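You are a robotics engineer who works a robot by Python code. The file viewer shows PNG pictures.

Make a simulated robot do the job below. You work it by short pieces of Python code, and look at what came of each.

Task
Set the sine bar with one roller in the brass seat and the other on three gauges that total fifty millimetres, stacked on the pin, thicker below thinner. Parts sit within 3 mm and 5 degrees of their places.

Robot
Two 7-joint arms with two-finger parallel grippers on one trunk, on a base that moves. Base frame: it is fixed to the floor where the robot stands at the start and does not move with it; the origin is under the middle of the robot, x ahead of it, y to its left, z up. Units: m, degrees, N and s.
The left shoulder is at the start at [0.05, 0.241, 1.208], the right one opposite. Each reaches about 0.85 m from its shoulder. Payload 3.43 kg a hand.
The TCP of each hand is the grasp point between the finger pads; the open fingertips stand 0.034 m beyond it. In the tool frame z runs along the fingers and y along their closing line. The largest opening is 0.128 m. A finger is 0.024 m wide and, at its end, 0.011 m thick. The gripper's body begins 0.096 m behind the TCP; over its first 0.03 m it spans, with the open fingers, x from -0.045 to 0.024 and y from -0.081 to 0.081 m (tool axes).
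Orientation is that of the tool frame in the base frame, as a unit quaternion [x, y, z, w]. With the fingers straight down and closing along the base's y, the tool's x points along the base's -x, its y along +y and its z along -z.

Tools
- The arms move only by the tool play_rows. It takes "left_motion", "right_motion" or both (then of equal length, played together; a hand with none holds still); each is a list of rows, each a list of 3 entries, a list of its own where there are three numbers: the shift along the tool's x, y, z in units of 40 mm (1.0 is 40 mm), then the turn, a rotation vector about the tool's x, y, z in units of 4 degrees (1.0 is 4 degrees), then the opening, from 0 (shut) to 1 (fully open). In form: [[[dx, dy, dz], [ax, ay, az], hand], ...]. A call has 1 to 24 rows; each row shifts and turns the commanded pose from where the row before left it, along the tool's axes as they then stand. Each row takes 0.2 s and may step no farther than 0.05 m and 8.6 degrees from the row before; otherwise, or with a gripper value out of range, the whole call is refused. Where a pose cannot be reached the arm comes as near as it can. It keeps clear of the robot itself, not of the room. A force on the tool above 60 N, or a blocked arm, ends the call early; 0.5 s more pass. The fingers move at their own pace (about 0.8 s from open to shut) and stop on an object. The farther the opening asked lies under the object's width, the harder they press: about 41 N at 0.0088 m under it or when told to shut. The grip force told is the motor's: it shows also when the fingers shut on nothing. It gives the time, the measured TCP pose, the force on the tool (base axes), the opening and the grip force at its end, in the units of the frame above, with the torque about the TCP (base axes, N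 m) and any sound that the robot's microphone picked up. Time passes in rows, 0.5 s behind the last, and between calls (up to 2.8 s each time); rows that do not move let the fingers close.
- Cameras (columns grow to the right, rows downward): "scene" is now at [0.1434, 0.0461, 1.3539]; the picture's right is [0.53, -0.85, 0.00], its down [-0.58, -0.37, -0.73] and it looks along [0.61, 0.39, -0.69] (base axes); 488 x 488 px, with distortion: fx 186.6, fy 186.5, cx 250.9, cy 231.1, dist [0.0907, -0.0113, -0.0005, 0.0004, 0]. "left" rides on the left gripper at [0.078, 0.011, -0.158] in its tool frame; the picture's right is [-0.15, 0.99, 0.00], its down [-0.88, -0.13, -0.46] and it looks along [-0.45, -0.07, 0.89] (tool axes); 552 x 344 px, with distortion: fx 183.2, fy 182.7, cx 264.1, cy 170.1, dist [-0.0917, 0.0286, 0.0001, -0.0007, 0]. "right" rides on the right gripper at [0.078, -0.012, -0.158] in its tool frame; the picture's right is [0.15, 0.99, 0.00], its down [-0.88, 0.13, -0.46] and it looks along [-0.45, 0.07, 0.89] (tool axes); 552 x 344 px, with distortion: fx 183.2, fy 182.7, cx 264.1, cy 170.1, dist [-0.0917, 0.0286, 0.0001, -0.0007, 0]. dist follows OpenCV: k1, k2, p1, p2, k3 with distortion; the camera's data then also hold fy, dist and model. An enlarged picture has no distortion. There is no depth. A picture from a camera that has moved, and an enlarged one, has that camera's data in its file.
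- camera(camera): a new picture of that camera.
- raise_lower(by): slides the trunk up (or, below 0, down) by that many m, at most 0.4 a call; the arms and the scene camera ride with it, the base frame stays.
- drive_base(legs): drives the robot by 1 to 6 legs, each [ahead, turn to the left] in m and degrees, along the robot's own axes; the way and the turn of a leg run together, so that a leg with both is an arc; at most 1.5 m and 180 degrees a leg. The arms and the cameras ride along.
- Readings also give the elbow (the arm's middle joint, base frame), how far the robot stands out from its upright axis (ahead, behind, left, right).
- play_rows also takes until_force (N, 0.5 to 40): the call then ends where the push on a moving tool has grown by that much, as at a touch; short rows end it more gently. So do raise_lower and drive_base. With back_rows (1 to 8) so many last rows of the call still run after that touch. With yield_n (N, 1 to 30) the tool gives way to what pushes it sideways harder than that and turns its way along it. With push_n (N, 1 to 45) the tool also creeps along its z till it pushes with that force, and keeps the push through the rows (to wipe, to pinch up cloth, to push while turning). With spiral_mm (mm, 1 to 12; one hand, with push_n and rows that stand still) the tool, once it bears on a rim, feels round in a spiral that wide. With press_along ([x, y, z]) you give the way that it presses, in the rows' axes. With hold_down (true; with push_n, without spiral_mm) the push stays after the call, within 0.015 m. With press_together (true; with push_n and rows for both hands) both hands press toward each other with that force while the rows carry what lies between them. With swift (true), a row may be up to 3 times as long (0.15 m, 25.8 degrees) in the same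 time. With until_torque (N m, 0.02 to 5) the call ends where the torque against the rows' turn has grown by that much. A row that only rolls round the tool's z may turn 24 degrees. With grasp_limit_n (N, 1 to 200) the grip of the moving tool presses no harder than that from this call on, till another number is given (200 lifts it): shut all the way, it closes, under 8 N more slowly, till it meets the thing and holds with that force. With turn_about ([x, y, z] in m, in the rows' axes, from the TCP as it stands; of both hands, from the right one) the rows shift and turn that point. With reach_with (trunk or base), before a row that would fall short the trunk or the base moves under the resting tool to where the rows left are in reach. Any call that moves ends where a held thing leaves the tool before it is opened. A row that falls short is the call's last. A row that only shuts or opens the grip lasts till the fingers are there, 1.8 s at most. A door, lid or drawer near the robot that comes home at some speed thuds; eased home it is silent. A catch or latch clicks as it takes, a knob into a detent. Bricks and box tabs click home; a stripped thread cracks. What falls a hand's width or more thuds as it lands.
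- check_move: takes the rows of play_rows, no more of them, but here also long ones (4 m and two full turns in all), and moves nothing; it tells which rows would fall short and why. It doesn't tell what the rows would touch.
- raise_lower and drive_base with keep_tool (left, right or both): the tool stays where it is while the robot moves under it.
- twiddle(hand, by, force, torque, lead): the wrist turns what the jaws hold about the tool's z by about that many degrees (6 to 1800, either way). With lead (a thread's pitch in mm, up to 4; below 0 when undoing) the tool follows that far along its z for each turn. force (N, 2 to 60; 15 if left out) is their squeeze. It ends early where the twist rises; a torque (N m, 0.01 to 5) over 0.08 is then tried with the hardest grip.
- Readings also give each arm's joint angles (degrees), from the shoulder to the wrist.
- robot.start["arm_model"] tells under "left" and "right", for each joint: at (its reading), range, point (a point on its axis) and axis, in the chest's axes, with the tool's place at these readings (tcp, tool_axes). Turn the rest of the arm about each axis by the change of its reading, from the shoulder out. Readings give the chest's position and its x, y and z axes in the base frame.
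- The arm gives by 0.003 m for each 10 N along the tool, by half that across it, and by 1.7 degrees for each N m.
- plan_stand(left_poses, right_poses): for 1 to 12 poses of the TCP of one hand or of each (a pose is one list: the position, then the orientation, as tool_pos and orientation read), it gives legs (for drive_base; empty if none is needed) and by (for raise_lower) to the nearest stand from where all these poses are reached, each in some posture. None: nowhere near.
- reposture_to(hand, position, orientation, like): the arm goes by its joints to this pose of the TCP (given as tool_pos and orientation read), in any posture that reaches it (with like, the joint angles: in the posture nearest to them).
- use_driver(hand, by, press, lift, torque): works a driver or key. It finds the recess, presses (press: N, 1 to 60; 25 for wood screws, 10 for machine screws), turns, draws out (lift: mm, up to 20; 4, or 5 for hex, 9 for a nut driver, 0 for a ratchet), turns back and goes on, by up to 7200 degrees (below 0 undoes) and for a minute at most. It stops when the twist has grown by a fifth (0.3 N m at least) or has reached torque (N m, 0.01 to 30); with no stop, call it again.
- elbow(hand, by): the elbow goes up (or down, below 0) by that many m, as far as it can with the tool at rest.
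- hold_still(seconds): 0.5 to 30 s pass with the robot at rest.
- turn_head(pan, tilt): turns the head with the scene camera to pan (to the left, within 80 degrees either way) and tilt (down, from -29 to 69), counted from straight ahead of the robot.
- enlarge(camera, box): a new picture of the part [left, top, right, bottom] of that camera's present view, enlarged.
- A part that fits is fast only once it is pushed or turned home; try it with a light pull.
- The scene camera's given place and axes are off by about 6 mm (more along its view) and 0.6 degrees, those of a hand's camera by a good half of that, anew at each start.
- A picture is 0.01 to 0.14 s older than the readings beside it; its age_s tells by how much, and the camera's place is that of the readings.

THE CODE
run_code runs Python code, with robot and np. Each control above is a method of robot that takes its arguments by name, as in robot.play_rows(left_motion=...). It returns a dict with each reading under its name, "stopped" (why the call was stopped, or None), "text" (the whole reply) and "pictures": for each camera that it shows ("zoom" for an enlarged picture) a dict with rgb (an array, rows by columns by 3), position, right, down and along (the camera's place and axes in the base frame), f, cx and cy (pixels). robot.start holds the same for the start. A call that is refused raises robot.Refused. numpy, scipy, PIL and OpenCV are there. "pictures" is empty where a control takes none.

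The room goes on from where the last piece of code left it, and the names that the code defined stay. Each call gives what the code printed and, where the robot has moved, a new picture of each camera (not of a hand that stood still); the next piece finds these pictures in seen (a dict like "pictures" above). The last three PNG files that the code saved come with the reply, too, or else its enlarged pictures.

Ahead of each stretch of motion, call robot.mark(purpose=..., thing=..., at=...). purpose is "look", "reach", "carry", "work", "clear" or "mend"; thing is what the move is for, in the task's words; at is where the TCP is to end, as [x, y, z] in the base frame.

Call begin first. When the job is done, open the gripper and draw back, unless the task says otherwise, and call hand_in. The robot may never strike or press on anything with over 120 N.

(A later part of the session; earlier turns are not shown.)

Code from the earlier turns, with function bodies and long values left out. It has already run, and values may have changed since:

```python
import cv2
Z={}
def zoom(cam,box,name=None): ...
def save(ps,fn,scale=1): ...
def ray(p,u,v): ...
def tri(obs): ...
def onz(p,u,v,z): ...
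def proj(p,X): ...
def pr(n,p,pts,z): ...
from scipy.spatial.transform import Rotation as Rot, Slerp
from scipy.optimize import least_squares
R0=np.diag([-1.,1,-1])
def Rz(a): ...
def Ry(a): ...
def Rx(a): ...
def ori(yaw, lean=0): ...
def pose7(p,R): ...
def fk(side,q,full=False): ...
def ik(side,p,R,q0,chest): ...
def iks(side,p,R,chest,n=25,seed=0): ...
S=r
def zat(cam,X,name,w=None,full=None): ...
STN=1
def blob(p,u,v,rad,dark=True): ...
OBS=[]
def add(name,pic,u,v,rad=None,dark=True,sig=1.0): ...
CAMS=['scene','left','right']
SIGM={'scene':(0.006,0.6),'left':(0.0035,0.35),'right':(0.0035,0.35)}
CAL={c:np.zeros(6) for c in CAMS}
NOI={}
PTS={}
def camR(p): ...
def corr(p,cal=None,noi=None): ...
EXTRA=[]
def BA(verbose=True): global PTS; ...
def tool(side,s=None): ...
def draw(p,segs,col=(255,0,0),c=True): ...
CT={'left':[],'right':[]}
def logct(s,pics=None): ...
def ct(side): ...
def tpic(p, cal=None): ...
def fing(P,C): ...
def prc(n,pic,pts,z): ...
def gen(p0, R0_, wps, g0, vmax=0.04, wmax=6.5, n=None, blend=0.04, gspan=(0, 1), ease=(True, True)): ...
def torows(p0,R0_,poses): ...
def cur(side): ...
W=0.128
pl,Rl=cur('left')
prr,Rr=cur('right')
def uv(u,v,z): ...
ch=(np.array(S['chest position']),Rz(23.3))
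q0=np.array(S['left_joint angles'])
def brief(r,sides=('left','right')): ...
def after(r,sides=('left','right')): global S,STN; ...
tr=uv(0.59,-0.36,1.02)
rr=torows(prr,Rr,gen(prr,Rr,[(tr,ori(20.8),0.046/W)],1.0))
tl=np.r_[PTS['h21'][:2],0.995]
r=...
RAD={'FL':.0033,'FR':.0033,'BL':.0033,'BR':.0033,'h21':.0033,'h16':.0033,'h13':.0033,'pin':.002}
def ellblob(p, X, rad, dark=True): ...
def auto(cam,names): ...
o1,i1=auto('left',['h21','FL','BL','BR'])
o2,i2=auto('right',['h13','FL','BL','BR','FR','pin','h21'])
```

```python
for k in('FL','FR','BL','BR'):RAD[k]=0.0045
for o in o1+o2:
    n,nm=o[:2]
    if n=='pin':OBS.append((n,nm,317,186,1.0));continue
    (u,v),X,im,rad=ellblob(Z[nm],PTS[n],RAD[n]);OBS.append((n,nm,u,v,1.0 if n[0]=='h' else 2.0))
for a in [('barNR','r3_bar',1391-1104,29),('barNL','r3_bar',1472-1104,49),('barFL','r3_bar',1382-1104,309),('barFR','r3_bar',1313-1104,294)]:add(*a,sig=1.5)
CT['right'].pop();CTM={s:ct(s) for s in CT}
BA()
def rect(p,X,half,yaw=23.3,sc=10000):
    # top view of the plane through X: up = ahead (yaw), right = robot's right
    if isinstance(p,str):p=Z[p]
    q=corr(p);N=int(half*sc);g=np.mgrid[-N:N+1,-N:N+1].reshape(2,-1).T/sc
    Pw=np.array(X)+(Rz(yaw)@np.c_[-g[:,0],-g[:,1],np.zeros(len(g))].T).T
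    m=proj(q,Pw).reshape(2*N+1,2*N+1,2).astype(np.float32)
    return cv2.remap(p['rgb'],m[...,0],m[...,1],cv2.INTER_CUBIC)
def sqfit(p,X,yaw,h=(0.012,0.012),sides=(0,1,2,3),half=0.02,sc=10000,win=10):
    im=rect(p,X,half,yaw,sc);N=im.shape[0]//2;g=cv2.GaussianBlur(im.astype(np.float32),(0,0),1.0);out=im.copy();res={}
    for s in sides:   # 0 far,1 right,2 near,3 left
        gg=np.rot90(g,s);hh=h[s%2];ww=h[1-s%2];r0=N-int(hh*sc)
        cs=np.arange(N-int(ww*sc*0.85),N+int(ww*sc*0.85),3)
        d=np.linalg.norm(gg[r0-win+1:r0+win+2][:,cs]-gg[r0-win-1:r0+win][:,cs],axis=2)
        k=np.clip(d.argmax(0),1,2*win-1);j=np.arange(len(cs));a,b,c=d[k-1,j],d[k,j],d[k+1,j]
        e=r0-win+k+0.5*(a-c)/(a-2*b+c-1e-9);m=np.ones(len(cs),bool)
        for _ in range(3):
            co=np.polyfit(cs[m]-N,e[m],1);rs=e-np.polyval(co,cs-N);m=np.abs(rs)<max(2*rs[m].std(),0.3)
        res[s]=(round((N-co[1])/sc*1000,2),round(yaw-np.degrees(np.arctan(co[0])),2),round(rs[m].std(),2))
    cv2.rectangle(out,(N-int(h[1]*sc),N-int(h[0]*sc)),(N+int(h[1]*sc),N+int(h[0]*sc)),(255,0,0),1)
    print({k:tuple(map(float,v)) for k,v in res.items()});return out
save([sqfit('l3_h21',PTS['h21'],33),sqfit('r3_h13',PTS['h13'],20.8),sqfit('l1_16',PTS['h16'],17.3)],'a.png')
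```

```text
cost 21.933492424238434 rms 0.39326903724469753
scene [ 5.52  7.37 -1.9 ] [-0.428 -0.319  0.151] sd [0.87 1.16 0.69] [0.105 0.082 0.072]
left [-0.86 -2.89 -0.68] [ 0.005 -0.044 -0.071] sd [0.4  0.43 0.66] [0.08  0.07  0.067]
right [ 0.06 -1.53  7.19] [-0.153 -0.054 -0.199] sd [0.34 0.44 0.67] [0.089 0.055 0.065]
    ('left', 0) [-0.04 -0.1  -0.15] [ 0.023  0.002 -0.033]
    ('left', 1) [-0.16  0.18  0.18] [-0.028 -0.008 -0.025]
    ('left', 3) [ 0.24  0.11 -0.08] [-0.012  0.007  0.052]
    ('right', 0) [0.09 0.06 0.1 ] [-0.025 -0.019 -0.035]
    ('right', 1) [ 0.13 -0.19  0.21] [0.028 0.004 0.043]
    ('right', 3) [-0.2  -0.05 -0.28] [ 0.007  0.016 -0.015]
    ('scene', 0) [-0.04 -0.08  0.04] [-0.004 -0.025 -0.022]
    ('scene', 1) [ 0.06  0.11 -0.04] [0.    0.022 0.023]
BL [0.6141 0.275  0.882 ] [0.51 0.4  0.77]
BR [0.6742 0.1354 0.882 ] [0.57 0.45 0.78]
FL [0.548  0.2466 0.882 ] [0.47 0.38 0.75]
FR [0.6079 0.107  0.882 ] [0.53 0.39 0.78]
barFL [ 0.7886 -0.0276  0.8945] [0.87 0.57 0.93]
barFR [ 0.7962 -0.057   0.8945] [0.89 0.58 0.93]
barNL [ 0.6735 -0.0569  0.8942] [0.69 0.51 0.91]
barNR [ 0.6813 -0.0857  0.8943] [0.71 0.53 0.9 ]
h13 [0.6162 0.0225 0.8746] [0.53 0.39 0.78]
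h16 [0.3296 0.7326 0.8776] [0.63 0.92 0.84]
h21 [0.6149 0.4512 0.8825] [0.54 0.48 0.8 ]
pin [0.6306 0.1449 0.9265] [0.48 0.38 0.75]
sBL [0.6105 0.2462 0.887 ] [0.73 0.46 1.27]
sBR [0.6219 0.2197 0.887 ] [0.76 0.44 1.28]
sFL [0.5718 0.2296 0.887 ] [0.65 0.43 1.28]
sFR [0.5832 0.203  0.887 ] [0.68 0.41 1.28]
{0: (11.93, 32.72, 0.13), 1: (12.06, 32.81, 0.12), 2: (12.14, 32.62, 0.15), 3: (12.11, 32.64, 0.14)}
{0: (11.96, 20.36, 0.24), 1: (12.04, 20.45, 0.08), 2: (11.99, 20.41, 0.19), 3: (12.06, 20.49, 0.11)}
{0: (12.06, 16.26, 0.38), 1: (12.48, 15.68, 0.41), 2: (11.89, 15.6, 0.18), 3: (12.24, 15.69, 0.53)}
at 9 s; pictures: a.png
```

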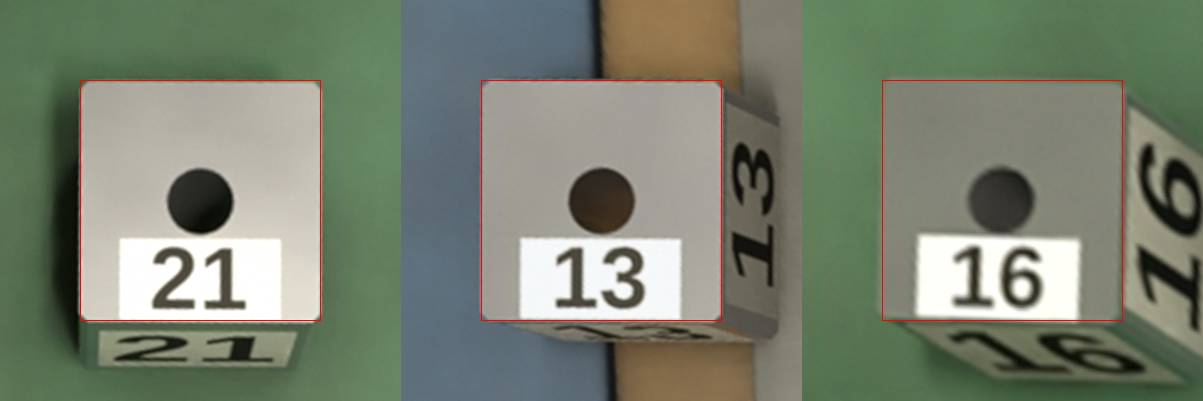

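```python
G={'left':1.0,'right':0.046/W}
def plan(side,wps,**k):
    p,R=cur(side);return torows(p,R,gen(p,R,wps,G[side],**k))
def play(side,rows,check=True,**k):
    if check:
        c=robot.check_move(**{side+'_motion':rows})['text']
        if 'every row is in reach' not in c:
            print(c);raise Exception('not in reach')
    r=robot.play_rows(**{side+'_motion':rows},**k);G[side]=rows[-1][2];after(r,(side,));return r
def err(side,P,R):
    p,Rc=cur(side);print('at',p,'err mm',np.round((p-P)*1000,2),'deg',np.round(np.degrees(Rot.from_matrix(Rc@R.T).as_rotvec()),2))
g21=np.r_[PTS['h21'][:2],0.8617+0.004+0.034]
rows=plan('left',[(g21,ori(32.7),0.040/W)],n=8,gspan=(0,0.15))
robot.mark(purpose='reach',thing='21 mm gauge',at=g21.tolist())
r=play('left',rows);err('left',g21,ori(32.7))
o,i=auto('left',['h21'])
save([Z['l%d_h21'%STN],zat('scene',PTS['h21'],'tmp',w=40),sqfit('l%d_h21'%STN,PTS['h21'],32.7)],'a.png')
```

```text
t 11.3 stopped None
left [0.6158, 0.4521, 0.9002] [-0.284, 0.959, -0.001, 0.001] F [-0.7, -0.4, 0.1] T [0.03, 0.0, -0.01] w 0.0399 0.0 [90.8, 33.2, -104.7, 76.3, -86.0, 76.3, -127.8]
  > left joints allow a turn about the tool's z of: [40.0, -300.0]
at [0.6147 0.4506 0.9003] err mm [-0.22 -0.57  0.6 ] deg [-0.07 -0.12  0.34]
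l4_h21 275.6 198.4 [-0.34 -1.5   0.  ] 3.3
{0: (10.57, 34.41, 2.9), 1: (12.34, 34.02, 1.81), 2: (12.33, 33.66, 5.15), 3: (10.56, 36.2, 11.69)}
at 11 s; pictures: scene, left, a.png
```

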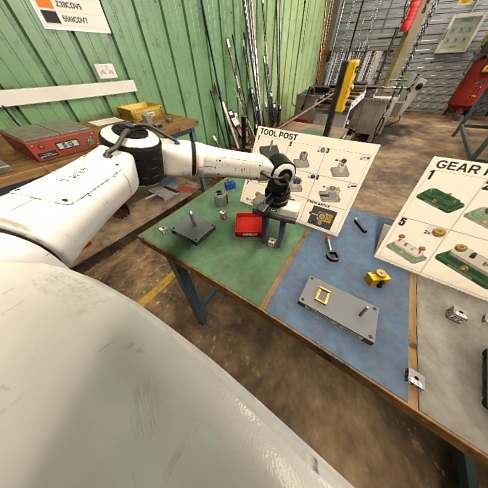

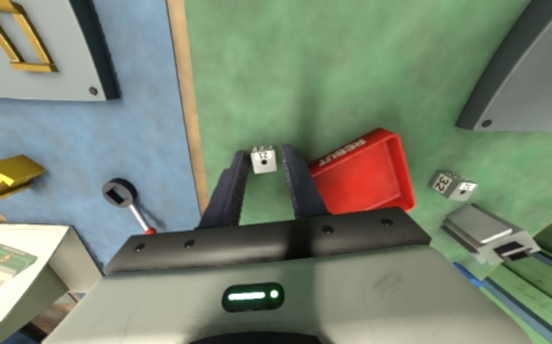

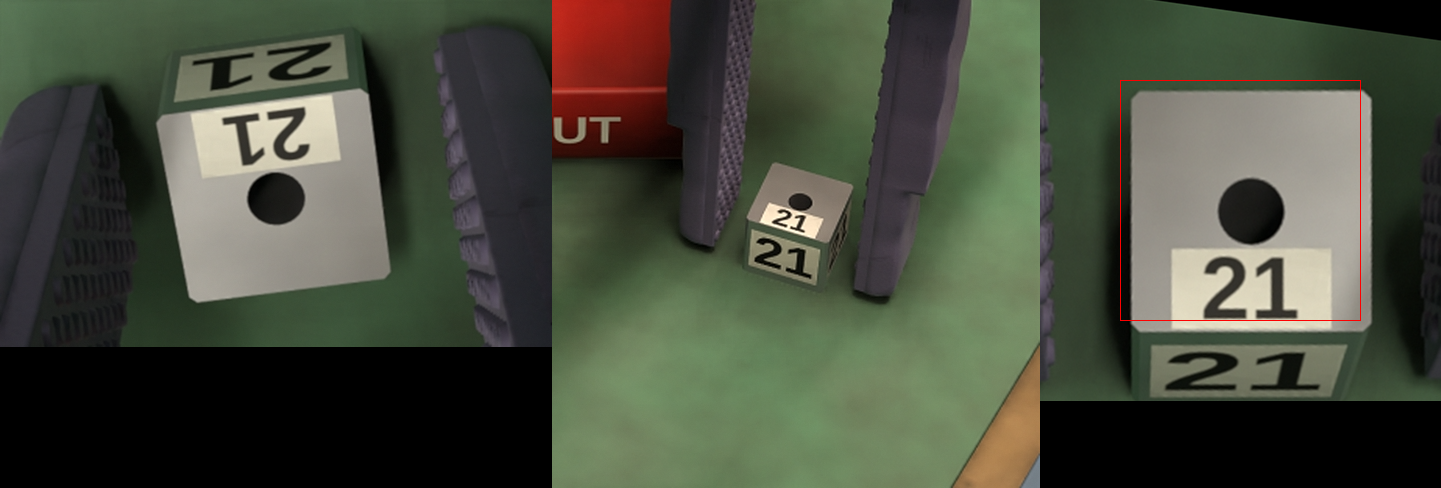

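```python
OBS+=o
def inhand(side,ztop,name=None):
    # hole and edges of the held gauge in the tool frame (top face at tool z = ztop)
    P,R=cur(side);p=zat(side,P+R@[0,0,ztop],name or 'tmp',w=60)
    t=tpic(p);F=R0
    q=dict(p);q['position']=F@t['position'];q['right']=F@t['right'];q['down']=F@t['down'];q['along']=F@t['along'];q['cam']='none';q['stn']=-1
    CAL['none']=np.zeros(6)
    uvp,X,im,rad=ellblob(q,np.array([0,0,-ztop]),0.0033)
    print('hole (ahead,left,up) mm',np.round(X*1000,2),'r',round(rad*1000,2),'px',uvp)
    return X,sqfit(q,X,0),p
X,im,p=inhand('left',0.9002-0.8825)
robot.mark(purpose='reach',thing='21 mm gauge',at=g21.tolist())
r=play('left',[[[0,0,0],[0,0,0],0.0]],check=False)
X,im2,p=inhand('left',0.9002-0.8825)
save([im,im2,p],'a.png')
```

```text
hole (ahead,left,up) mm [ -0.69  -0.64 -17.7 ] r 3.29 px [285.1796 198.1077]
{0: (12.02, -0.28, 0.1), 1: (12.02, -0.26, 0.07), 2: (11.97, -0.4, 0.14), 3: (12.02, -0.36, 0.09)}
t 12.0 stopped None
left [0.6146, 0.4514, 0.9008] [-0.281, 0.96, 0.003, -0.001] F [0.5, 0.0, 0.4] T [-0.02, 0.01, 0.02] w 0.0236 41.1 [90.8, 33.0, -104.8, 76.2, -86.0, 76.6, -128.0]
  > left joints allow a turn about the tool's z of: [40.0, -300.0]
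hole (ahead,left,up) mm [ -0.    -0.11 -17.7 ] r 3.3 px [290.5901 202.8548]
{0: (12.05, 0.27, 0.09), 1: (12.32, 0.21, 3.86), 2: (12.0, 0.19, 0.18), 3: (11.66, -0.22, 0.21)}
at 12 s; pictures: scene, left, a.png
```

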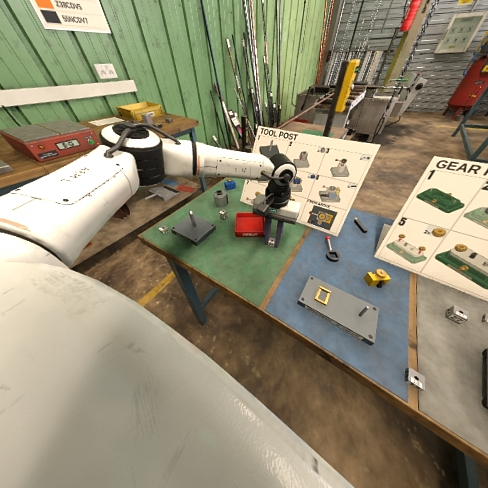

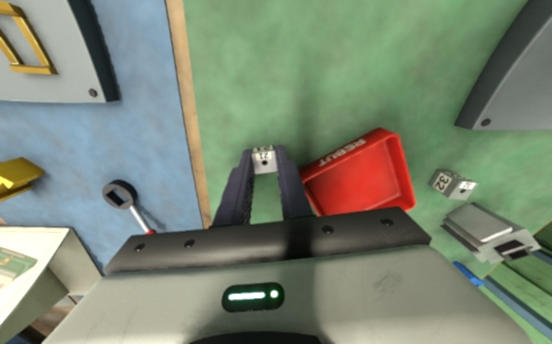

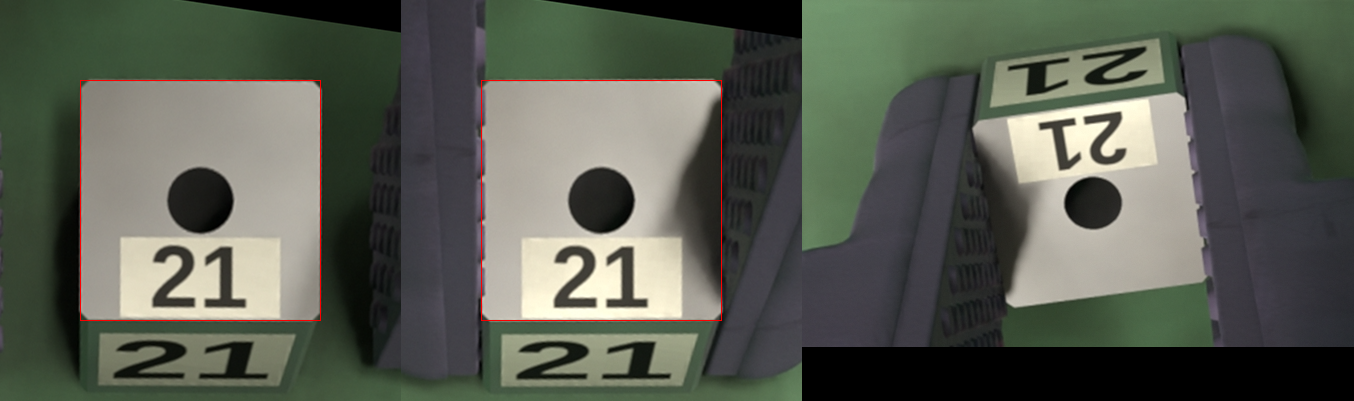

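```python
_cur=cur
def cur(side):
    p,R=_cur(side);p2,R2=tool(side)
    return (p+p2)/2,Slerp([0,1],Rot.from_matrix([R,R2]))(0.4).as_matrix()
YAW=23.25
h=np.r_[PTS['pin'][:2],0.9265+0.006+0.0387]
p0,_=cur('left')
rows=plan('left',[(np.r_[p0[:2],0.985],ori(32.5),0),(h+[0,0,0.016],ori(YAW-0.2),0),(h,ori(YAW-0.2),0)],vmax=0.035,blend=0.05)
robot.mark(purpose='carry',thing='21 mm gauge',at=h.tolist())
r=play('left',rows);err('left',h,ori(YAW-0.2))
X,im2,p=inhand('left',0.0177)
save([zat('left',[.6306,.1449,.88],'l%d_pinb'%STN,w=60),zat('right',[.6306,.1449,.93],'r%d_g'%STN,w=70),zat('scene',[.6306,.1449,.92],'s%d_g'%STN,w=45)],'a.png')
o,i=auto('left',['FL','BL','FR','BR']);save([i],'b.png')
```

```text
t 15.4 stopped None
left [0.6312, 0.1446, 0.9696] [-0.202, 0.979, -0.003, 0.0] F [0.5, 0.6, -0.9] T [-0.03, -0.02, 0.0] w 0.0236 41.0 [97.0, -1.8, -99.3, 76.7, -80.8, 82.1, -102.7]
  > left joints allow a turn about the tool's z of: [70.0, -290.0]
at [0.6306 0.1442 0.9699] err mm [ 0.02 -0.69 -1.27] deg [-0.34 -0.2   0.34]
hole (ahead,left,up) mm [ -0.    -0.12 -17.7 ] r 3.31 px [290.5702 202.8869]
{0: (12.05, 0.21, 0.1), 1: (11.59, 0.28, 4.74), 2: (12.01, 0.18, 0.1), 3: (11.65, -0.22, 0.17)}
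l6_FL 279.8 195.3 [-1.22 -1.09  0.  ] 3.94
l6_BL 277.2 193.2 [-1.08 -0.83  0.  ] 3.99
l6_FR 286.3 193.9 [-0.72 -1.19  0.  ] 4.22
l6_BR 286.1 189.5 [-1.51 -0.18  0.  ] 4.74
at 15 s; pictures: scene, left, a.png, b.png
```

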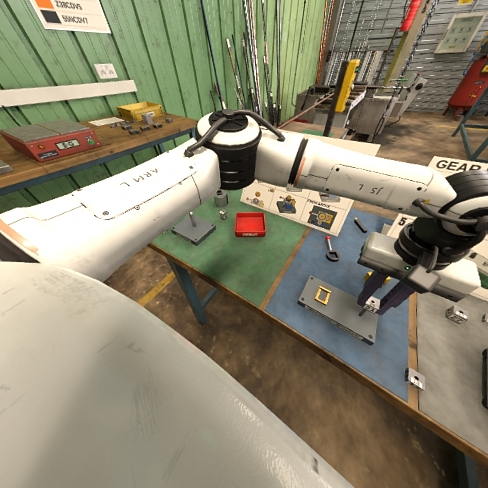

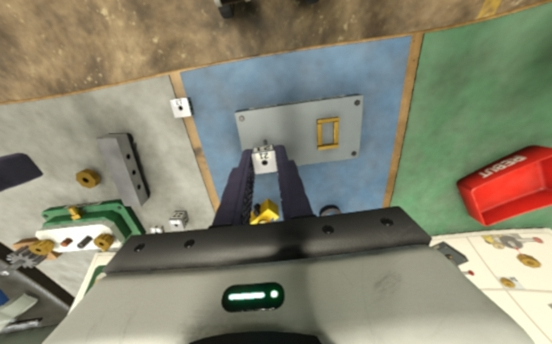

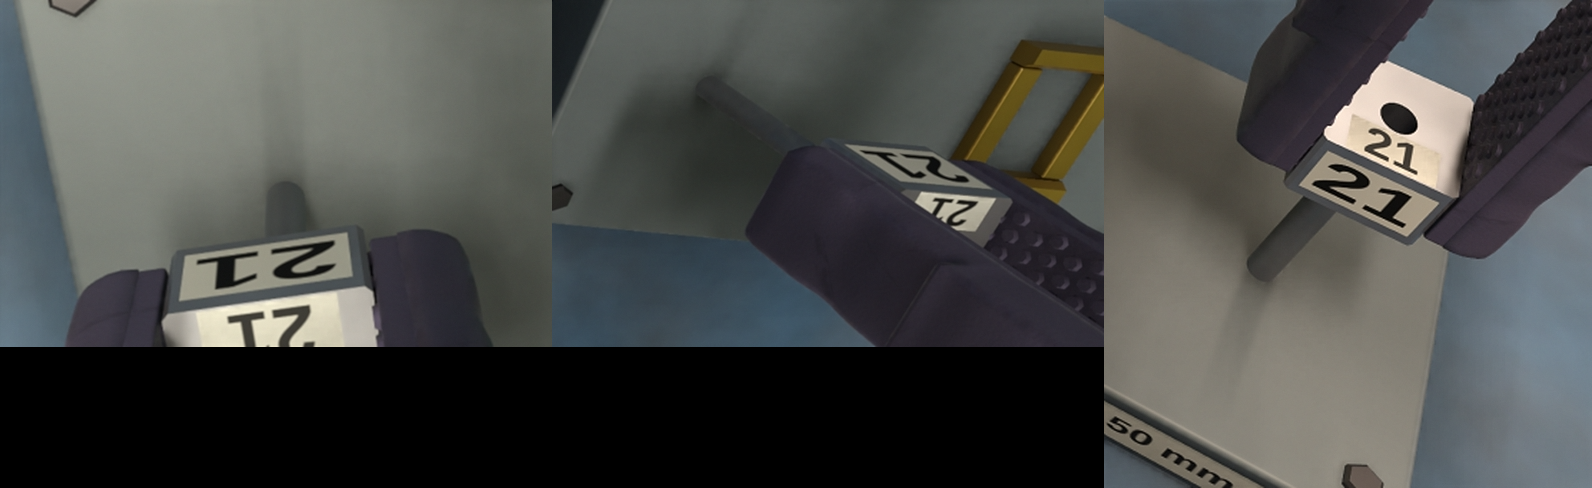

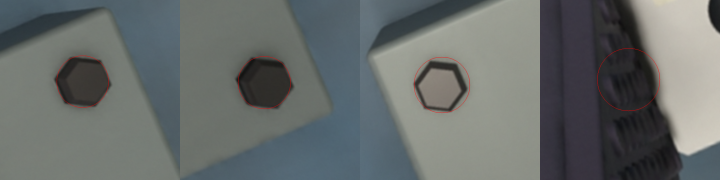

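```python
from scipy import ndimage as ndi
import inspect
def bolt(p,X):
    sc=20000;im=rect(p,X,0.0085,0,sc).astype(np.float32);N=im.shape[0]//2
    g=cv2.GaussianBlur(im.mean(2),(0,0),1);yy,xx=np.mgrid[:2*N+1,:2*N+1];d=np.hypot(xx-N,yy-N)
    hi=np.median(g[(d>0.007*sc)&(d<0.008*sc)]);lo=np.percentile(g[d<0.005*sc],12)
    m=ndi.binary_fill_holes((g<(hi+lo)/2)&(d<0.007*sc));lab,n=ndi.label(m);k=np.bincount(lab.ravel())[1:].argmax()+1
    pts=cv2.convexHull(np.argwhere(lab==k)[:,::-1].astype(np.int32));M=cv2.moments(pts);u,v=M['m10']/M['m00'],M['m01']/M['m00']
    Xn=np.array(X)+[-(v-N)/sc,-(u-N)/sc,0];o=im.astype(np.uint8);cv2.polylines(o,[pts],True,(255,0,0),1)
    return proj(corr(p),Xn)[0],Xn,cv2.resize(o,(180,180),interpolation=cv2.INTER_AREA),np.sqrt(M['m00']/np.pi)/sc
def auto(cam,names):
    full=robot.camera(camera=cam)['pictures'][cam];ims=[];out=[]
    for n in names:
        nm='%s%d_%s'%(cam[0],STN,n);p=zat(cam,PTS[n],nm,w=60,full=full)
        (u,v),X,im,rad=bolt(p,PTS[n]) if n in('FL','FR','BL','BR') else ellblob(p,PTS[n],RAD.get(n,.0033),n!='pin')
        ims.append(im);out.append((n,nm,u,v,1.0))
        print(nm,round(u,1),round(v,1),np.round((X-PTS[n])*1000,2),round(rad*1000,2))
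    return out,np.hstack(ims)
def BA(verbose=True,show=None):
    global PTS
    names=sorted({o[0] for o in OBS});sts=sorted({(Z[o[1]]['cam'],Z[o[1]]['stn']) for o in OBS})
    X0=[]
    for n in names:
        ob=[(corr(o[1]),o[2],o[3]) for o in OBS if o[0]==n]
        X0.append(PTS[n] if n in PTS else (tri(ob)[0] if len(ob)>1 else onz(*ob[0],0.9)))
    x0=np.r_[np.concatenate([CAL[c] for c in CAMS]),np.concatenate([NOI.get(s,np.zeros(6)) for s in sts]),np.concatenate(X0)]
    ci=np.array([CAMS.index(Z[o[1]]['cam']) for o in OBS]);si=np.array([sts.index((Z[o[1]]['cam'],Z[o[1]]['stn'])) for o in OBS]);pi=np.array([names.index(o[0]) for o in OBS])
    Rs=np.array([camR(Z[o[1]]) for o in OBS]);Ps=np.array([Z[o[1]]['position'] for o in OBS]);F=np.array([[Z[o[1]]['f'],Z[o[1]]['cx'],Z[o[1]]['cy'],o[2],o[3],o[4]] for o in OBS])
    def un(x):return x[:18].reshape(3,6),x[18:18+6*len(sts)].reshape(-1,6),x[18+6*len(sts):].reshape(-1,3)
    def f(x):
        c,n,X=un(x);e=c[ci]+n[si]
        L=np.einsum('nji,nj->ni',Rs,X[pi]-Ps)-e[:,:3]
        L=Rot.from_rotvec(e[:,3:]).inv().apply(L)
        res=((L[:,:2]/L[:,2:]*F[:,:1]+F[:,1:3]-F[:,3:5])/F[:,5:]/0.6).ravel()
        pc=np.concatenate([np.r_[c[i,:3]/SIGM[k][0],c[i,3:]/np.radians(SIGM[k][1])] for i,k in enumerate(CAMS)])
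        pn=np.c_[n[:,:3]/0.0006,n[:,3:]/np.radians(0.06)].ravel()
        P=dict(zip(names,X));C=dict(zip(CAMS,c))
        ex=np.concatenate([np.atleast_1d(g(P,C)) for g in EXTRA]) if EXTRA else []
        return np.r_[res,pc,pn,ex]
    s=least_squares(f,x0,x_scale=0.001,max_nfev=8)
    c,n,X=un(s.x);sd=un(np.sqrt(np.diag(np.linalg.pinv(s.jac.T@s.jac))))
    for i,k in enumerate(CAMS):CAL[k]=c[i]
    for i,k in enumerate(sts):NOI[k]=n[i]
    PTS=dict(zip(names,X))
    if verbose:
        rr=s.fun[:2*len(OBS)].reshape(-1,2);print('cost',s.cost,'rms',np.sqrt((rr**2).mean()))
        for o,e in zip(OBS,rr):
            if np.abs(e).max()>2.5:print('  big',o[:2],e)
        for i,k in enumerate(CAMS):print(k,np.round(c[i,:3]*1000,2),np.round(np.degrees(c[i,3:]),3),'sd',np.round(sd[0][i,:3]*1000,2),np.round(np.degrees(sd[0][i,3:]),3))
        for i,k in enumerate(sts):
            if show is None or k[1]==STN:print('   ',k,np.round(n[i,:3]*1000,2),np.round(np.degrees(n[i,3:]),3))
        for i,k in enumerate(names):
            if show is None or k in show:print(k,np.round(X[i]*1000,2),np.round(sd[2][i]*1000,2))
P,R=cur('left');PTS['g6']=P+R@[0,0,0.0177]
o1,i1=auto('left',['FL','BL','FR','h13','g6']);o2,i2=auto('scene',['FL','BL','FR','h13','g6','h16'])
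save([np.vstack([np.pad(i1,((0,0),(0,180),(0,0))),i2])],'a.png')
OBS+=o1+o2
BA()
print('gauge - pin',(PTS['g6']-PTS['pin'])*1000)
def circ(X,r,n=40):return [np.array(X)+[r*np.cos(a),r*np.sin(a),0] for a in np.linspace(0,2*np.pi,n)]
pb=np.r_[PTS['pin'][:2],0.8815]
save([draw(Z[k],[circ(pb,0.003),circ(PTS['pin'],0.002)]) for k in('l6_pinb','s1_pin','r3_pin')],'b.png')
```

```text
l6_FL 279.8 195.3 [-1.21 -1.09  0.  ] 3.91
l6_BL 277.1 193.3 [-1.06 -0.83  0.  ] 3.96
l6_FR 284.8 194.6 [-0.56 -1.39  0.  ] 3.79
l6_h13 287.1 199.8 [-0.42 -1.34  0.  ] 3.29
l6_g6 290.6 202.9 [-0.34 -0.49  0.  ] 3.32
s6_FL 234.8 207.2 [-0.07  0.42  0.  ] 3.9
s6_BL 238.2 215.0 [-0.15  0.37  0.  ] 3.92
s6_FR 237.9 203.9 [0.06 0.39 0.  ] 3.94
s6_h13 232.8 194.9 [-0.    0.37  0.  ] 3.33
s6_g6 233.0 202.1 [0.12 1.17 0.  ] 3.31
s6_h16 231.5 220.5 [-3.42  1.11  0.  ] 3.34
cost 58.66513825169364 rms 0.641693048136608
scene [ 4.85  7.12 -1.41] [-0.49  -0.188  0.197] sd [0.73 0.86 0.71] [0.077 0.067 0.064]
left [-0.44 -2.74 -0.32] [ 0.045 -0.136 -0.031] sd [0.35 0.39 0.66] [0.072 0.057 0.065]
right [ 0.17 -1.39  6.87] [-0.105 -0.099 -0.195] sd [0.33 0.4  0.66] [0.077 0.053 0.065]
    ('left', 0) [-0.05 -0.11 -0.4 ] [-0.001  0.004 -0.073]
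    ('left', 1) [-0.54  0.27  0.37] [-0.018  0.022 -0.058]
    ('left', 3) [-0.23 -0.19 -0.36] [ 0.015 -0.001  0.045]
    ('left', 4) [0.52 0.29 0.01] [-0.01   0.018  0.001]
    ('left', 6) [0.64 0.36 0.42] [-0.008 -0.034  0.083]
    ('right', 0) [0.18 0.   0.2 ] [-0.032 -0.035 -0.029]
    ('right', 1) [ 0.09 -0.47  0.54] [0.023 0.007 0.048]
    ('right', 3) [-0.53 -0.19 -0.86] [ 0.029  0.015 -0.026]
    ('scene', 0) [-0.04 -0.31 -0.51] [-0.007 -0.078 -0.055]
    ('scene', 1) [ 0.23  0.36 -0.47] [ 0.019 -0.044 -0.016]
    ('scene', 6) [-0.14  0.02  0.96] [-0.017  0.12   0.073]
BL [613.75 274.43 882.27] [0.45 0.36 0.75]
BR [673.61 134.8  882.26] [0.52 0.4  0.76]
FL [547.62 246.09 882.29] [0.42 0.35 0.74]
FR [607.54 106.48 882.2 ] [0.47 0.36 0.76]
barFL [788.31 -28.18 894.48] [0.75 0.53 0.84]
barFR [795.86 -57.6  894.59] [0.78 0.55 0.84]
barNL [673.29 -57.49 894.02] [0.63 0.49 0.82]
barNR [681.05 -86.33 894.25] [0.65 0.51 0.81]
g6 [630.86 144.41 951.78] [0.58 0.36 0.99]
h13 [615.8   22.07 874.61] [0.51 0.4  0.75]
h16 [329.69 731.57 877.65] [0.62 0.79 0.82]
h21 [614.64 450.48 882.56] [0.51 0.43 0.78]
pin [630.24 144.47 926.59] [0.46 0.36 0.72]
sBL [610.09 245.73 887.13] [0.56 0.39 0.97]
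sBR [621.53 219.23 887.16] [0.59 0.38 0.99]
sFL [571.42 229.18 887.12] [0.52 0.37 0.98]
sFR [582.87 202.51 887.09] [0.53 0.36 0.98]
gauge - pin [ 0.6269 -0.0636 25.1943]
at 15 s; pictures: a.png, b.png
```

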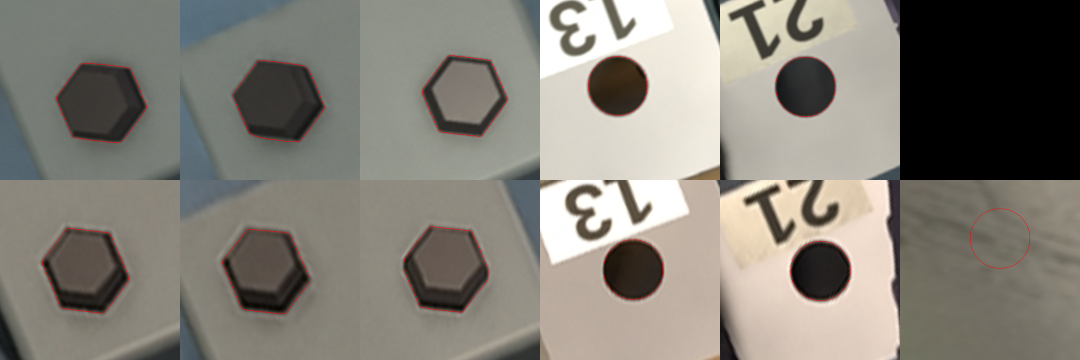

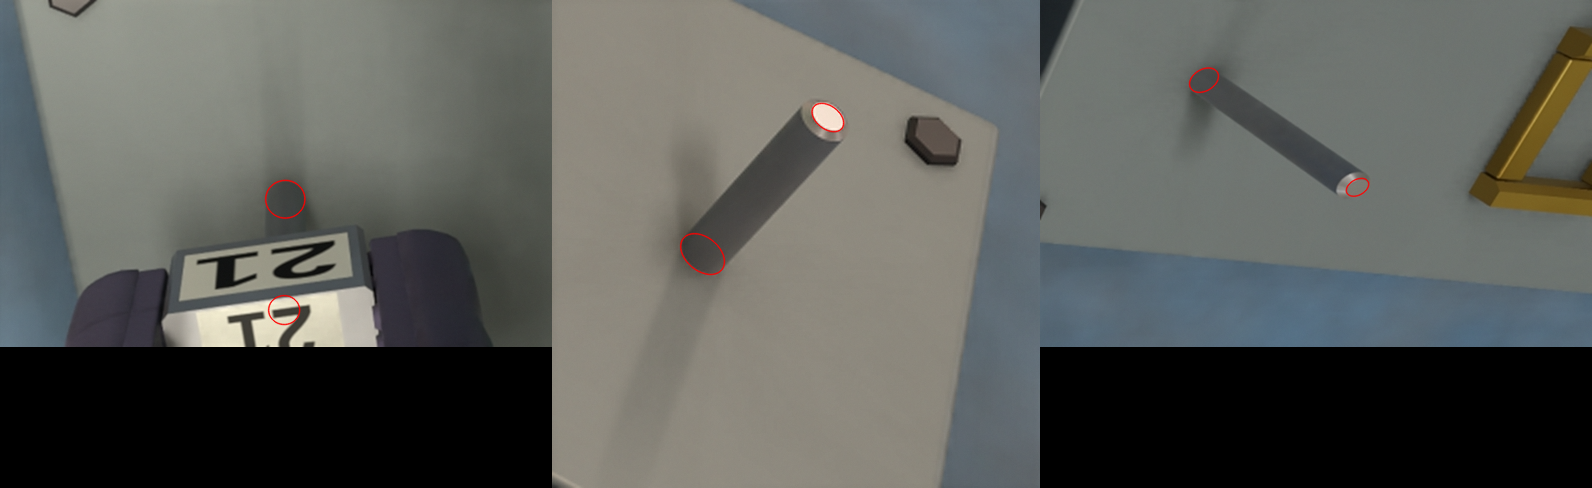

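```python
OBS=[o for o in OBS if o[1]!='s6_h16']
BA(show=['g6','pin','h16','h13','FL'])
print('gauge - pin',(PTS['g6']-PTS['pin'])*1000)
def true_tool(side):
    p=dict(robot.camera(camera=side)['pictures'][side]);p['cam']=side;p['stn']=STN
    q=corr(p,cal=np.zeros(6));t,Rc=CTM[side];R=camR(q)@Rc.T
    return q['position']-R@t,R
P,R=true_tool('left');print(P,np.degrees(Rot.from_matrix(R@ori(YAW).T).as_rotvec()),'hole in tool',R.T@(PTS['g6']-P)*1000)
X,im,p=inhand('left',0.0177)
print('by hand cam',(P+R@R0@X-PTS['pin'])*1000)
print('plate yaw',[np.degrees(np.arctan2(*(PTS[a]-PTS[b])[[1,0]])) for a,b in(('BL','FL'),('BR','FR'),('FL','FR'),('BL','BR'))])
c=np.mean([PTS[k] for k in('FL','FR','BL','BR')],0);sc_=np.mean([PTS[k] for k in('sFL','sFR','sBL','sBR')],0)
print('pin in plate',Rz(-YAW)@(PTS['pin']-c)*1000,'seat',Rz(-YAW)@(sc_-c)*1000)
def boxsegs(C,R,hx,hy,h):
    t=[C+R@[a*hx,b*hy,0] for a,b in((1,1),(1,-1),(-1,-1),(-1,1),(1,1))];b=[x+R@[0,0,h] for x in t]
    return [t,b]+[[t[i],b[i]] for i in range(4)]
save([draw(Z[k],boxsegs(PTS['g6'],R,.012,.012,.021)+[circ(np.r_[PTS['pin'][:2],0.8815],0.003)]) for k in('l6_g6','s6_g','r6_g')],'a.png')
```

```text
cost 43.26748480504536 rms 0.557047420970235
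scene [ 5.21  7.54 -2.03] [-0.456 -0.264  0.164] sd [0.74 0.86 0.73] [0.077 0.069 0.065]
left [-0.43 -2.71 -0.38] [ 0.052 -0.133 -0.028] sd [0.35 0.39 0.66] [0.073 0.057 0.065]
right [ 0.16 -1.4   6.85] [-0.103 -0.097 -0.19 ] sd [0.33 0.4  0.66] [0.077 0.053 0.065]
    ('left', 6) [0.62 0.32 0.44] [-0.008 -0.029  0.066]
    ('scene', 6) [ 0.14  0.19 -0.05] [-0.003  0.007  0.004]
FL [547.53 246.12 882.17] [0.42 0.35 0.74]
g6 [630.83 144.42 951.74] [0.58 0.37 1.01]
h13 [615.78  22.05 874.57] [0.51 0.4  0.75]
h16 [329.68 731.84 877.56] [0.62 0.8  0.82]
pin [630.2  144.42 926.56] [0.46 0.36 0.72]
gauge - pin [ 0.6247 -0.0075 25.1872]
[0.6304 0.1444 0.97  ] [-0.3326 -0.3029  0.1151] hole in tool [-0.3304 -0.0205 18.279 ]
hole (ahead,left,up) mm [  0.06   0.01 -17.7 ] r 3.3 px [290.5628 202.8727]
{0: (12.03, 0.16, 0.1), 1: (11.6, 0.39, 4.72), 2: (11.99, 0.11, 0.1), 3: (11.64, -0.32, 0.19)}
by hand cam [ 0.3584 -0.0799 25.7652]
plate yaw [np.float64(23.227493237178887), np.float64(23.211352589747356), np.float64(113.24531555168195), np.float64(113.20827316850806)]
pin in plate [ -0.1458 -50.0599  44.4051] seat [ 0.3504 36.5079  4.8858]
at 15 s; pictures: a.png
```

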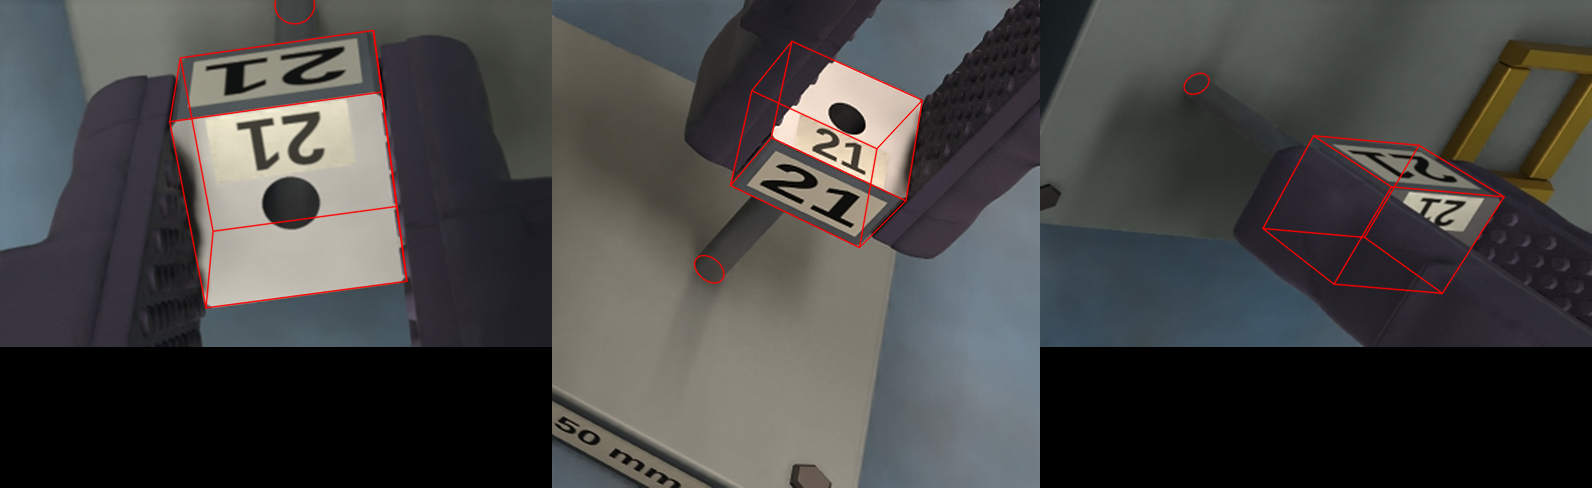

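```python
def descend(side,P,R,Pt,Rt,first=0.002,step=0.005):
    poses=[(np.r_[Pt[:2],P[2]-first],Rt,0.0)]
    n=int(np.ceil((P[2]-first-Pt[2])/step))
    for z in np.linspace(P[2]-first,Pt[2],n+1)[1:]:poses.append((np.r_[Pt[:2],z],Rt,0.0))
    return torows(P,R,poses)
Rt=ori(YAW-0.1)
Pt=np.r_[PTS['pin'][:2],0.8815+0.021-0.002]-Rt@np.array([-0.0002,0,0.018])
rows=descend('left',P,R,Pt,Rt)
robot.mark(purpose='carry',thing='21 mm gauge',at=(Pt+[0,0,.002]).tolist())
r=play('left',rows,until_force=7);err('left',Pt,Rt)
X,im,p=inhand('left',0.0177)
save([p,zat('right',[.6306,.1449,.90],'r%d_g'%STN,w=70),zat('scene',[.6306,.1449,.90],'s%d_g'%STN,w=45)],'a.png')
```

```text
t 17.9 stopped None
left [0.6312, 0.1449, 0.9204] [-0.202, 0.979, 0.001, -0.001] F [-0.8, -0.2, 2.8] T [0.02, 0.0, -0.04] w 0.0236 40.7 [92.4, -2.8, -102.7, 75.2, -84.2, 78.4, -102.8]
  > left joints allow a turn about the tool's z of: [60.0, -280.0]
at [0.6306 0.1441 0.9202] err mm [ 0.54 -0.26  1.72] deg [-0.02  0.2   0.21]
hole (ahead,left,up) mm [  0.37  -0.12 -17.7 ] r 3.89 px [280.4954 205.4613]
{0: (11.8, 0.34, 0.93), 1: (11.56, 0.11, 4.19), 2: (11.76, -0.06, 6.83), 3: (11.73, -0.21, 0.13)}
at 18 s; pictures: scene, left, a.png
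```

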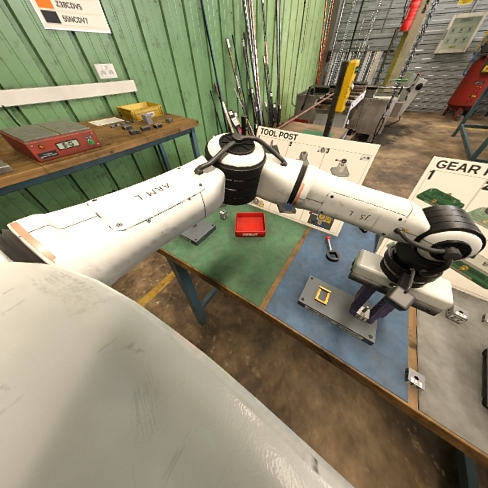

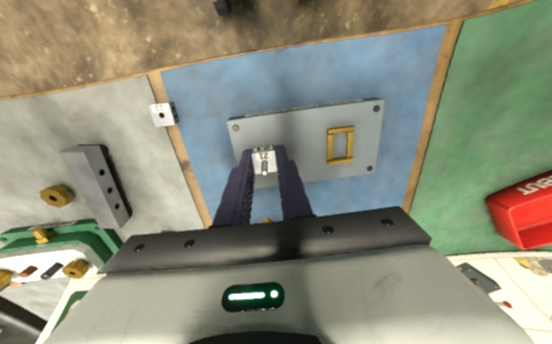

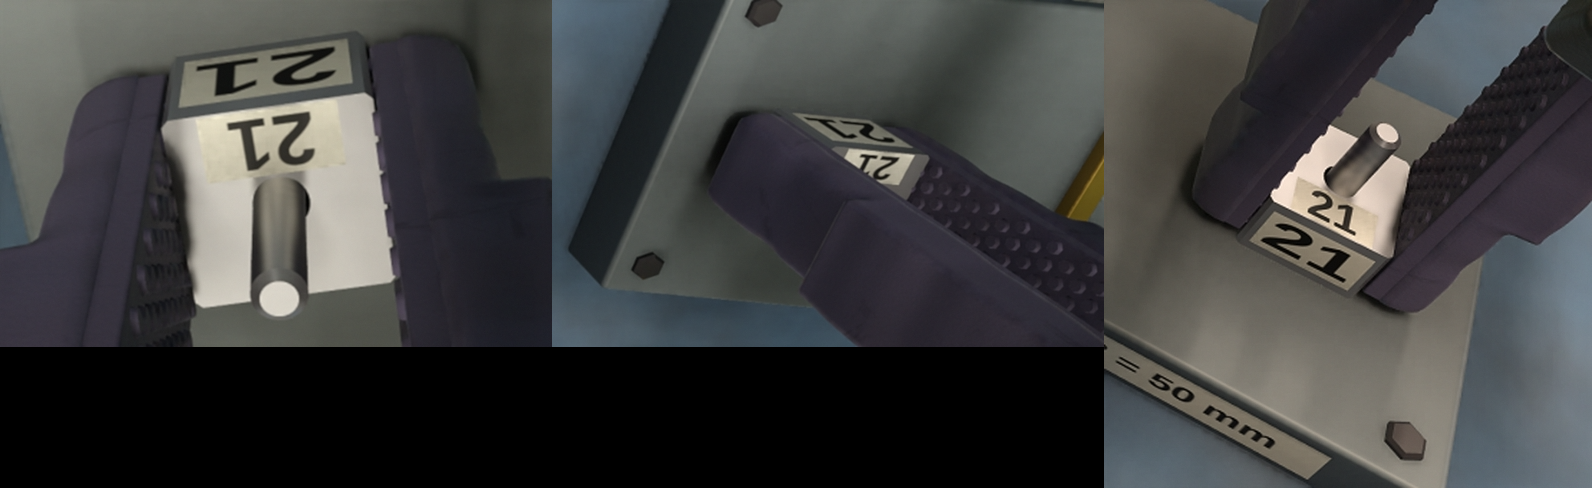

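```python
o1,i1=auto('left',['FL','BL','FR','h13','pin']);o2,i2=auto('scene',['FL','BL','FR','h13','pin'])
save([np.vstack([i1,i2])],'a.png')
print('post top',tri([(corr('sleft'),266,175),(corr('lleft'),287,175),(corr('rleft'),492,153)]))
P,R=cur('left')
h16=np.r_[PTS['h16'][:2],0.96]
G['left']=0.036/W
rows=plan('left',[(np.r_[P[:2],1.02],ori(YAW),0.036/W),(np.r_[h16[:2],1.05],ori(105.8),0.04/W),(h16,ori(105.8),0.04/W)],vmax=0.045,blend=0.05)
print(len(rows),robot.check_move(left_motion=rows)['text'])
for x in gen(P,R,[(np.r_[P[:2],1.02],ori(YAW),0.036/W),(np.r_[h16[:2],1.05],ori(105.8),0.04/W),(h16,ori(105.8),0.04/W)],0.3,vmax=0.045,blend=0.05):print(Rz(-YAW)@x[0])
```

```text
l7_FL 265.2 194.7 [-0.56 -2.19  0.  ] 3.92
l7_BL 266.8 189.8 [-0.97 -2.47  0.  ] 4.0
l7_FR 276.7 197.8 [-0.67 -1.5   0.  ] 3.78
l7_h13 287.2 200.7 [-0.65 -1.23  0.  ] 3.29
l7_pin 279.4 196.0 [-0.66 -1.47  0.  ] 2.02
s7_FL 235.1 207.2 [0.02 0.32 0.  ] 3.89
s7_BL 238.5 215.0 [-0.04  0.26  0.  ] 3.92
s7_FR 230.5 196.4 [0.02 0.35 0.  ] 3.93
s7_h13 225.4 187.6 [0.05 0.25 0.  ] 3.33
s7_pin 239.2 197.1 [0.23 0.42 0.  ] 2.04
post top (array([0.4253, 0.6692, 0.9564]), array([0.2826, 0.4811, 0.2602]))
21 every row is in reach
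[ 0.6362 -0.1165  0.9351]
[ 0.6362 -0.1165  0.965 ]
[ 0.6357 -0.1087  1.0022]
[ 0.6338 -0.0809  1.0204]
[ 0.6309 -0.0375  1.0236]
[0.6279 0.0072 1.0256]
[0.6249 0.0518 1.0277]
[0.6219 0.0964 1.0297]
[0.6189 0.1411 1.0317]
[0.6158 0.1857 1.0338]
[0.6128 0.2303 1.0358]
[0.6098 0.2749 1.0378]
[0.6068 0.3196 1.0399]
[0.6038 0.3642 1.0419]
[0.6008 0.4088 1.0439]
[0.5978 0.4535 1.046 ]
[0.5948 0.4981 1.048 ]
[0.5925 0.5313 1.038 ]
[0.5918 0.5423 1.0048]
[0.5918 0.5423 0.9749]
[0.5918 0.5423 0.96  ]
at 18 s; pictures: scene, a.png
```

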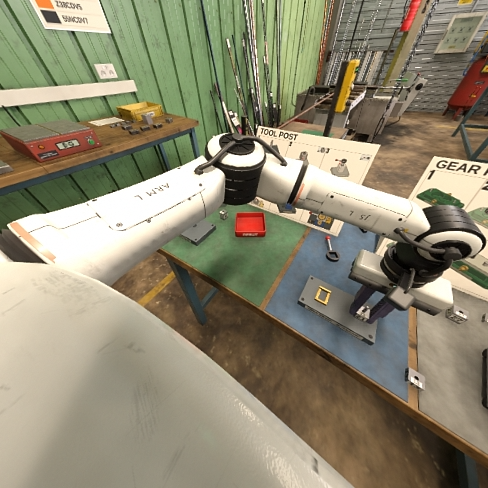

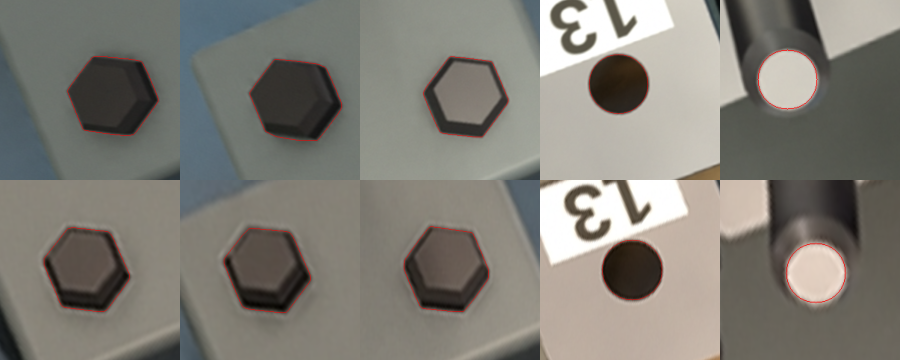

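```python
OBS+=o1+o2
robot.mark(purpose='clear',thing='21 mm gauge',at=P.tolist())
r=play('left',[[[0,0,0],[0,0,0],0.038/W]],check=False)
P,R=cur('left')
h16=np.r_[PTS['h16'][:2],0.94]
rows=plan('left',[(np.r_[P[:2],1.01],ori(YAW),0.038/W),(np.r_[h16[:2],1.03],ori(105.8),0.038/W),(h16,ori(105.8),0.038/W)],vmax=0.045,blend=0.05)
robot.mark(purpose='reach',thing='16 mm gauge',at=np.r_[h16[:2],0.899].tolist())
r=play('left',rows);err('left',h16,ori(105.8))
o,i=auto('left',['h16'])
X,im,p=inhand('left',cur('left')[0][2]-PTS['h16'][2])
save([p,im,zat('scene',[.6306,.1449,.90],'s%d_g'%STN,w=45)],'a.png')
```

```text
t 18.7 stopped None
left [0.6309, 0.1455, 0.9188] [-0.198, 0.98, 0.001, -0.001] F [0.7, 0.3, -0.4] T [0.0, 0.02, -0.03] w 0.0384 0.1 [92.2, -2.9, -102.9, 75.2, -84.4, 78.2, -103.2]
  > left joints allow a turn about the tool's z of: [60.0, -280.0]
t 23.4 stopped None
left [0.3293, 0.7305, 0.942] [0.797, -0.604, -0.001, 0.0] F [0.9, 0.2, 0.0] T [0.01, 0.01, 0.02] w 0.0384 0.0 [98.1, 84.4, -104.3, 82.0, -88.6, 84.1, -100.1]
  > left joints allow a turn about the tool's z of: [70.0, -270.0]
at [0.3288 0.7304 0.9423] err mm [-0.86 -1.42  2.3 ] deg [ 0.12  0.08 -0.03]
l9_h16 293.0 197.7 [-0.74 -0.11  0.  ] 3.32
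hole (ahead,left,up) mm [  0.86  -0.93 -64.74] r 3.31 px [284.1042 206.7128]
{0: (11.99, 0.01, 0.12), 1: (12.0, 0.05, 0.11), 2: (12.48, 0.45, 3.72), 3: (11.88, -0.3, 0.37)}
at 23 s; pictures: scene, left, a.png
```

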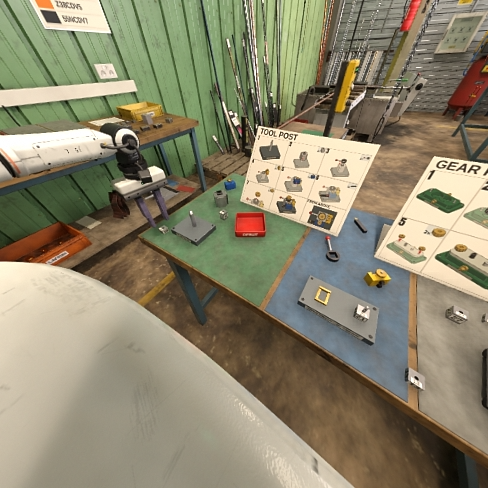

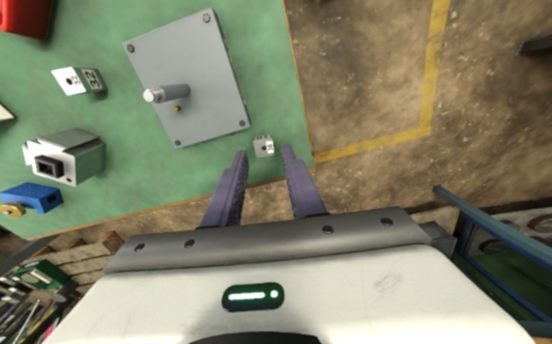

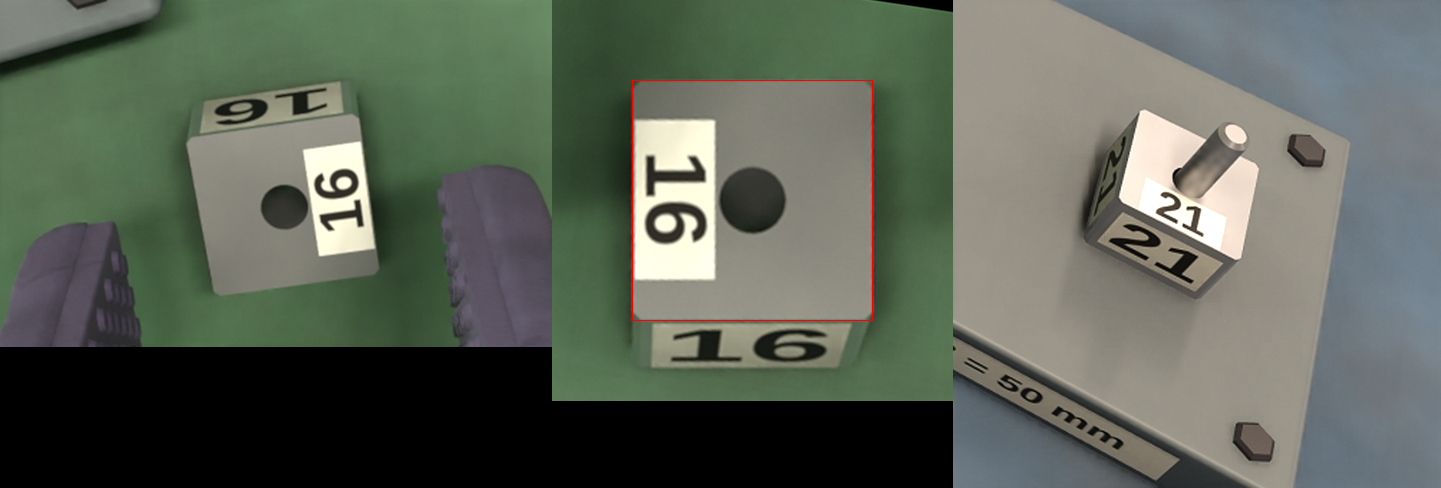

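```python
OBS+=o
P,R=cur('left');H=P+R@R0@X
g16=H+[0,0,0.0215]
robot.mark(purpose='reach',thing='16 mm gauge',at=g16.tolist())
rows=plan('left',[(g16,ori(105.8),0.038/W)],n=4)+[[[0,0,0],[0,0,0],0.038/W],[[0,0,0],[0,0,0],0.0]]
r=play('left',rows);err('left',g16,ori(105.8))
X,im,p=inhand('left',0.0215)
save([p,im,zat('scene',PTS['h16'],'tmp',w=40)],'a.png')
```

```text
t 25.3 stopped None
left [0.3308, 0.7318, 0.9003] [0.797, -0.604, -0.001, 0.0] F [0.1, -0.9, 1.4] T [0.0, -0.01, 0.01] w 0.0234 40.9 [92.6, 83.0, -106.4, 80.3, -87.5, 76.5, -100.5]
  > left joints allow a turn about the tool's z of: [70.0, -270.0]
at [0.3296 0.7317 0.9002] err mm [0.25 0.11 1.12] deg [ 0.15  0.1  -0.02]
hole (ahead,left,up) mm [  0.47  -0.04 -21.5 ] r 3.33 px [299.7925 210.9905]
{0: (12.02, 0.0, 0.1), 1: (11.91, -0.04, 0.79), 2: (12.39, 0.01, 0.08), 3: (11.6, -0.58, 0.54)}
at 25 s; pictures: scene, left, a.png
```

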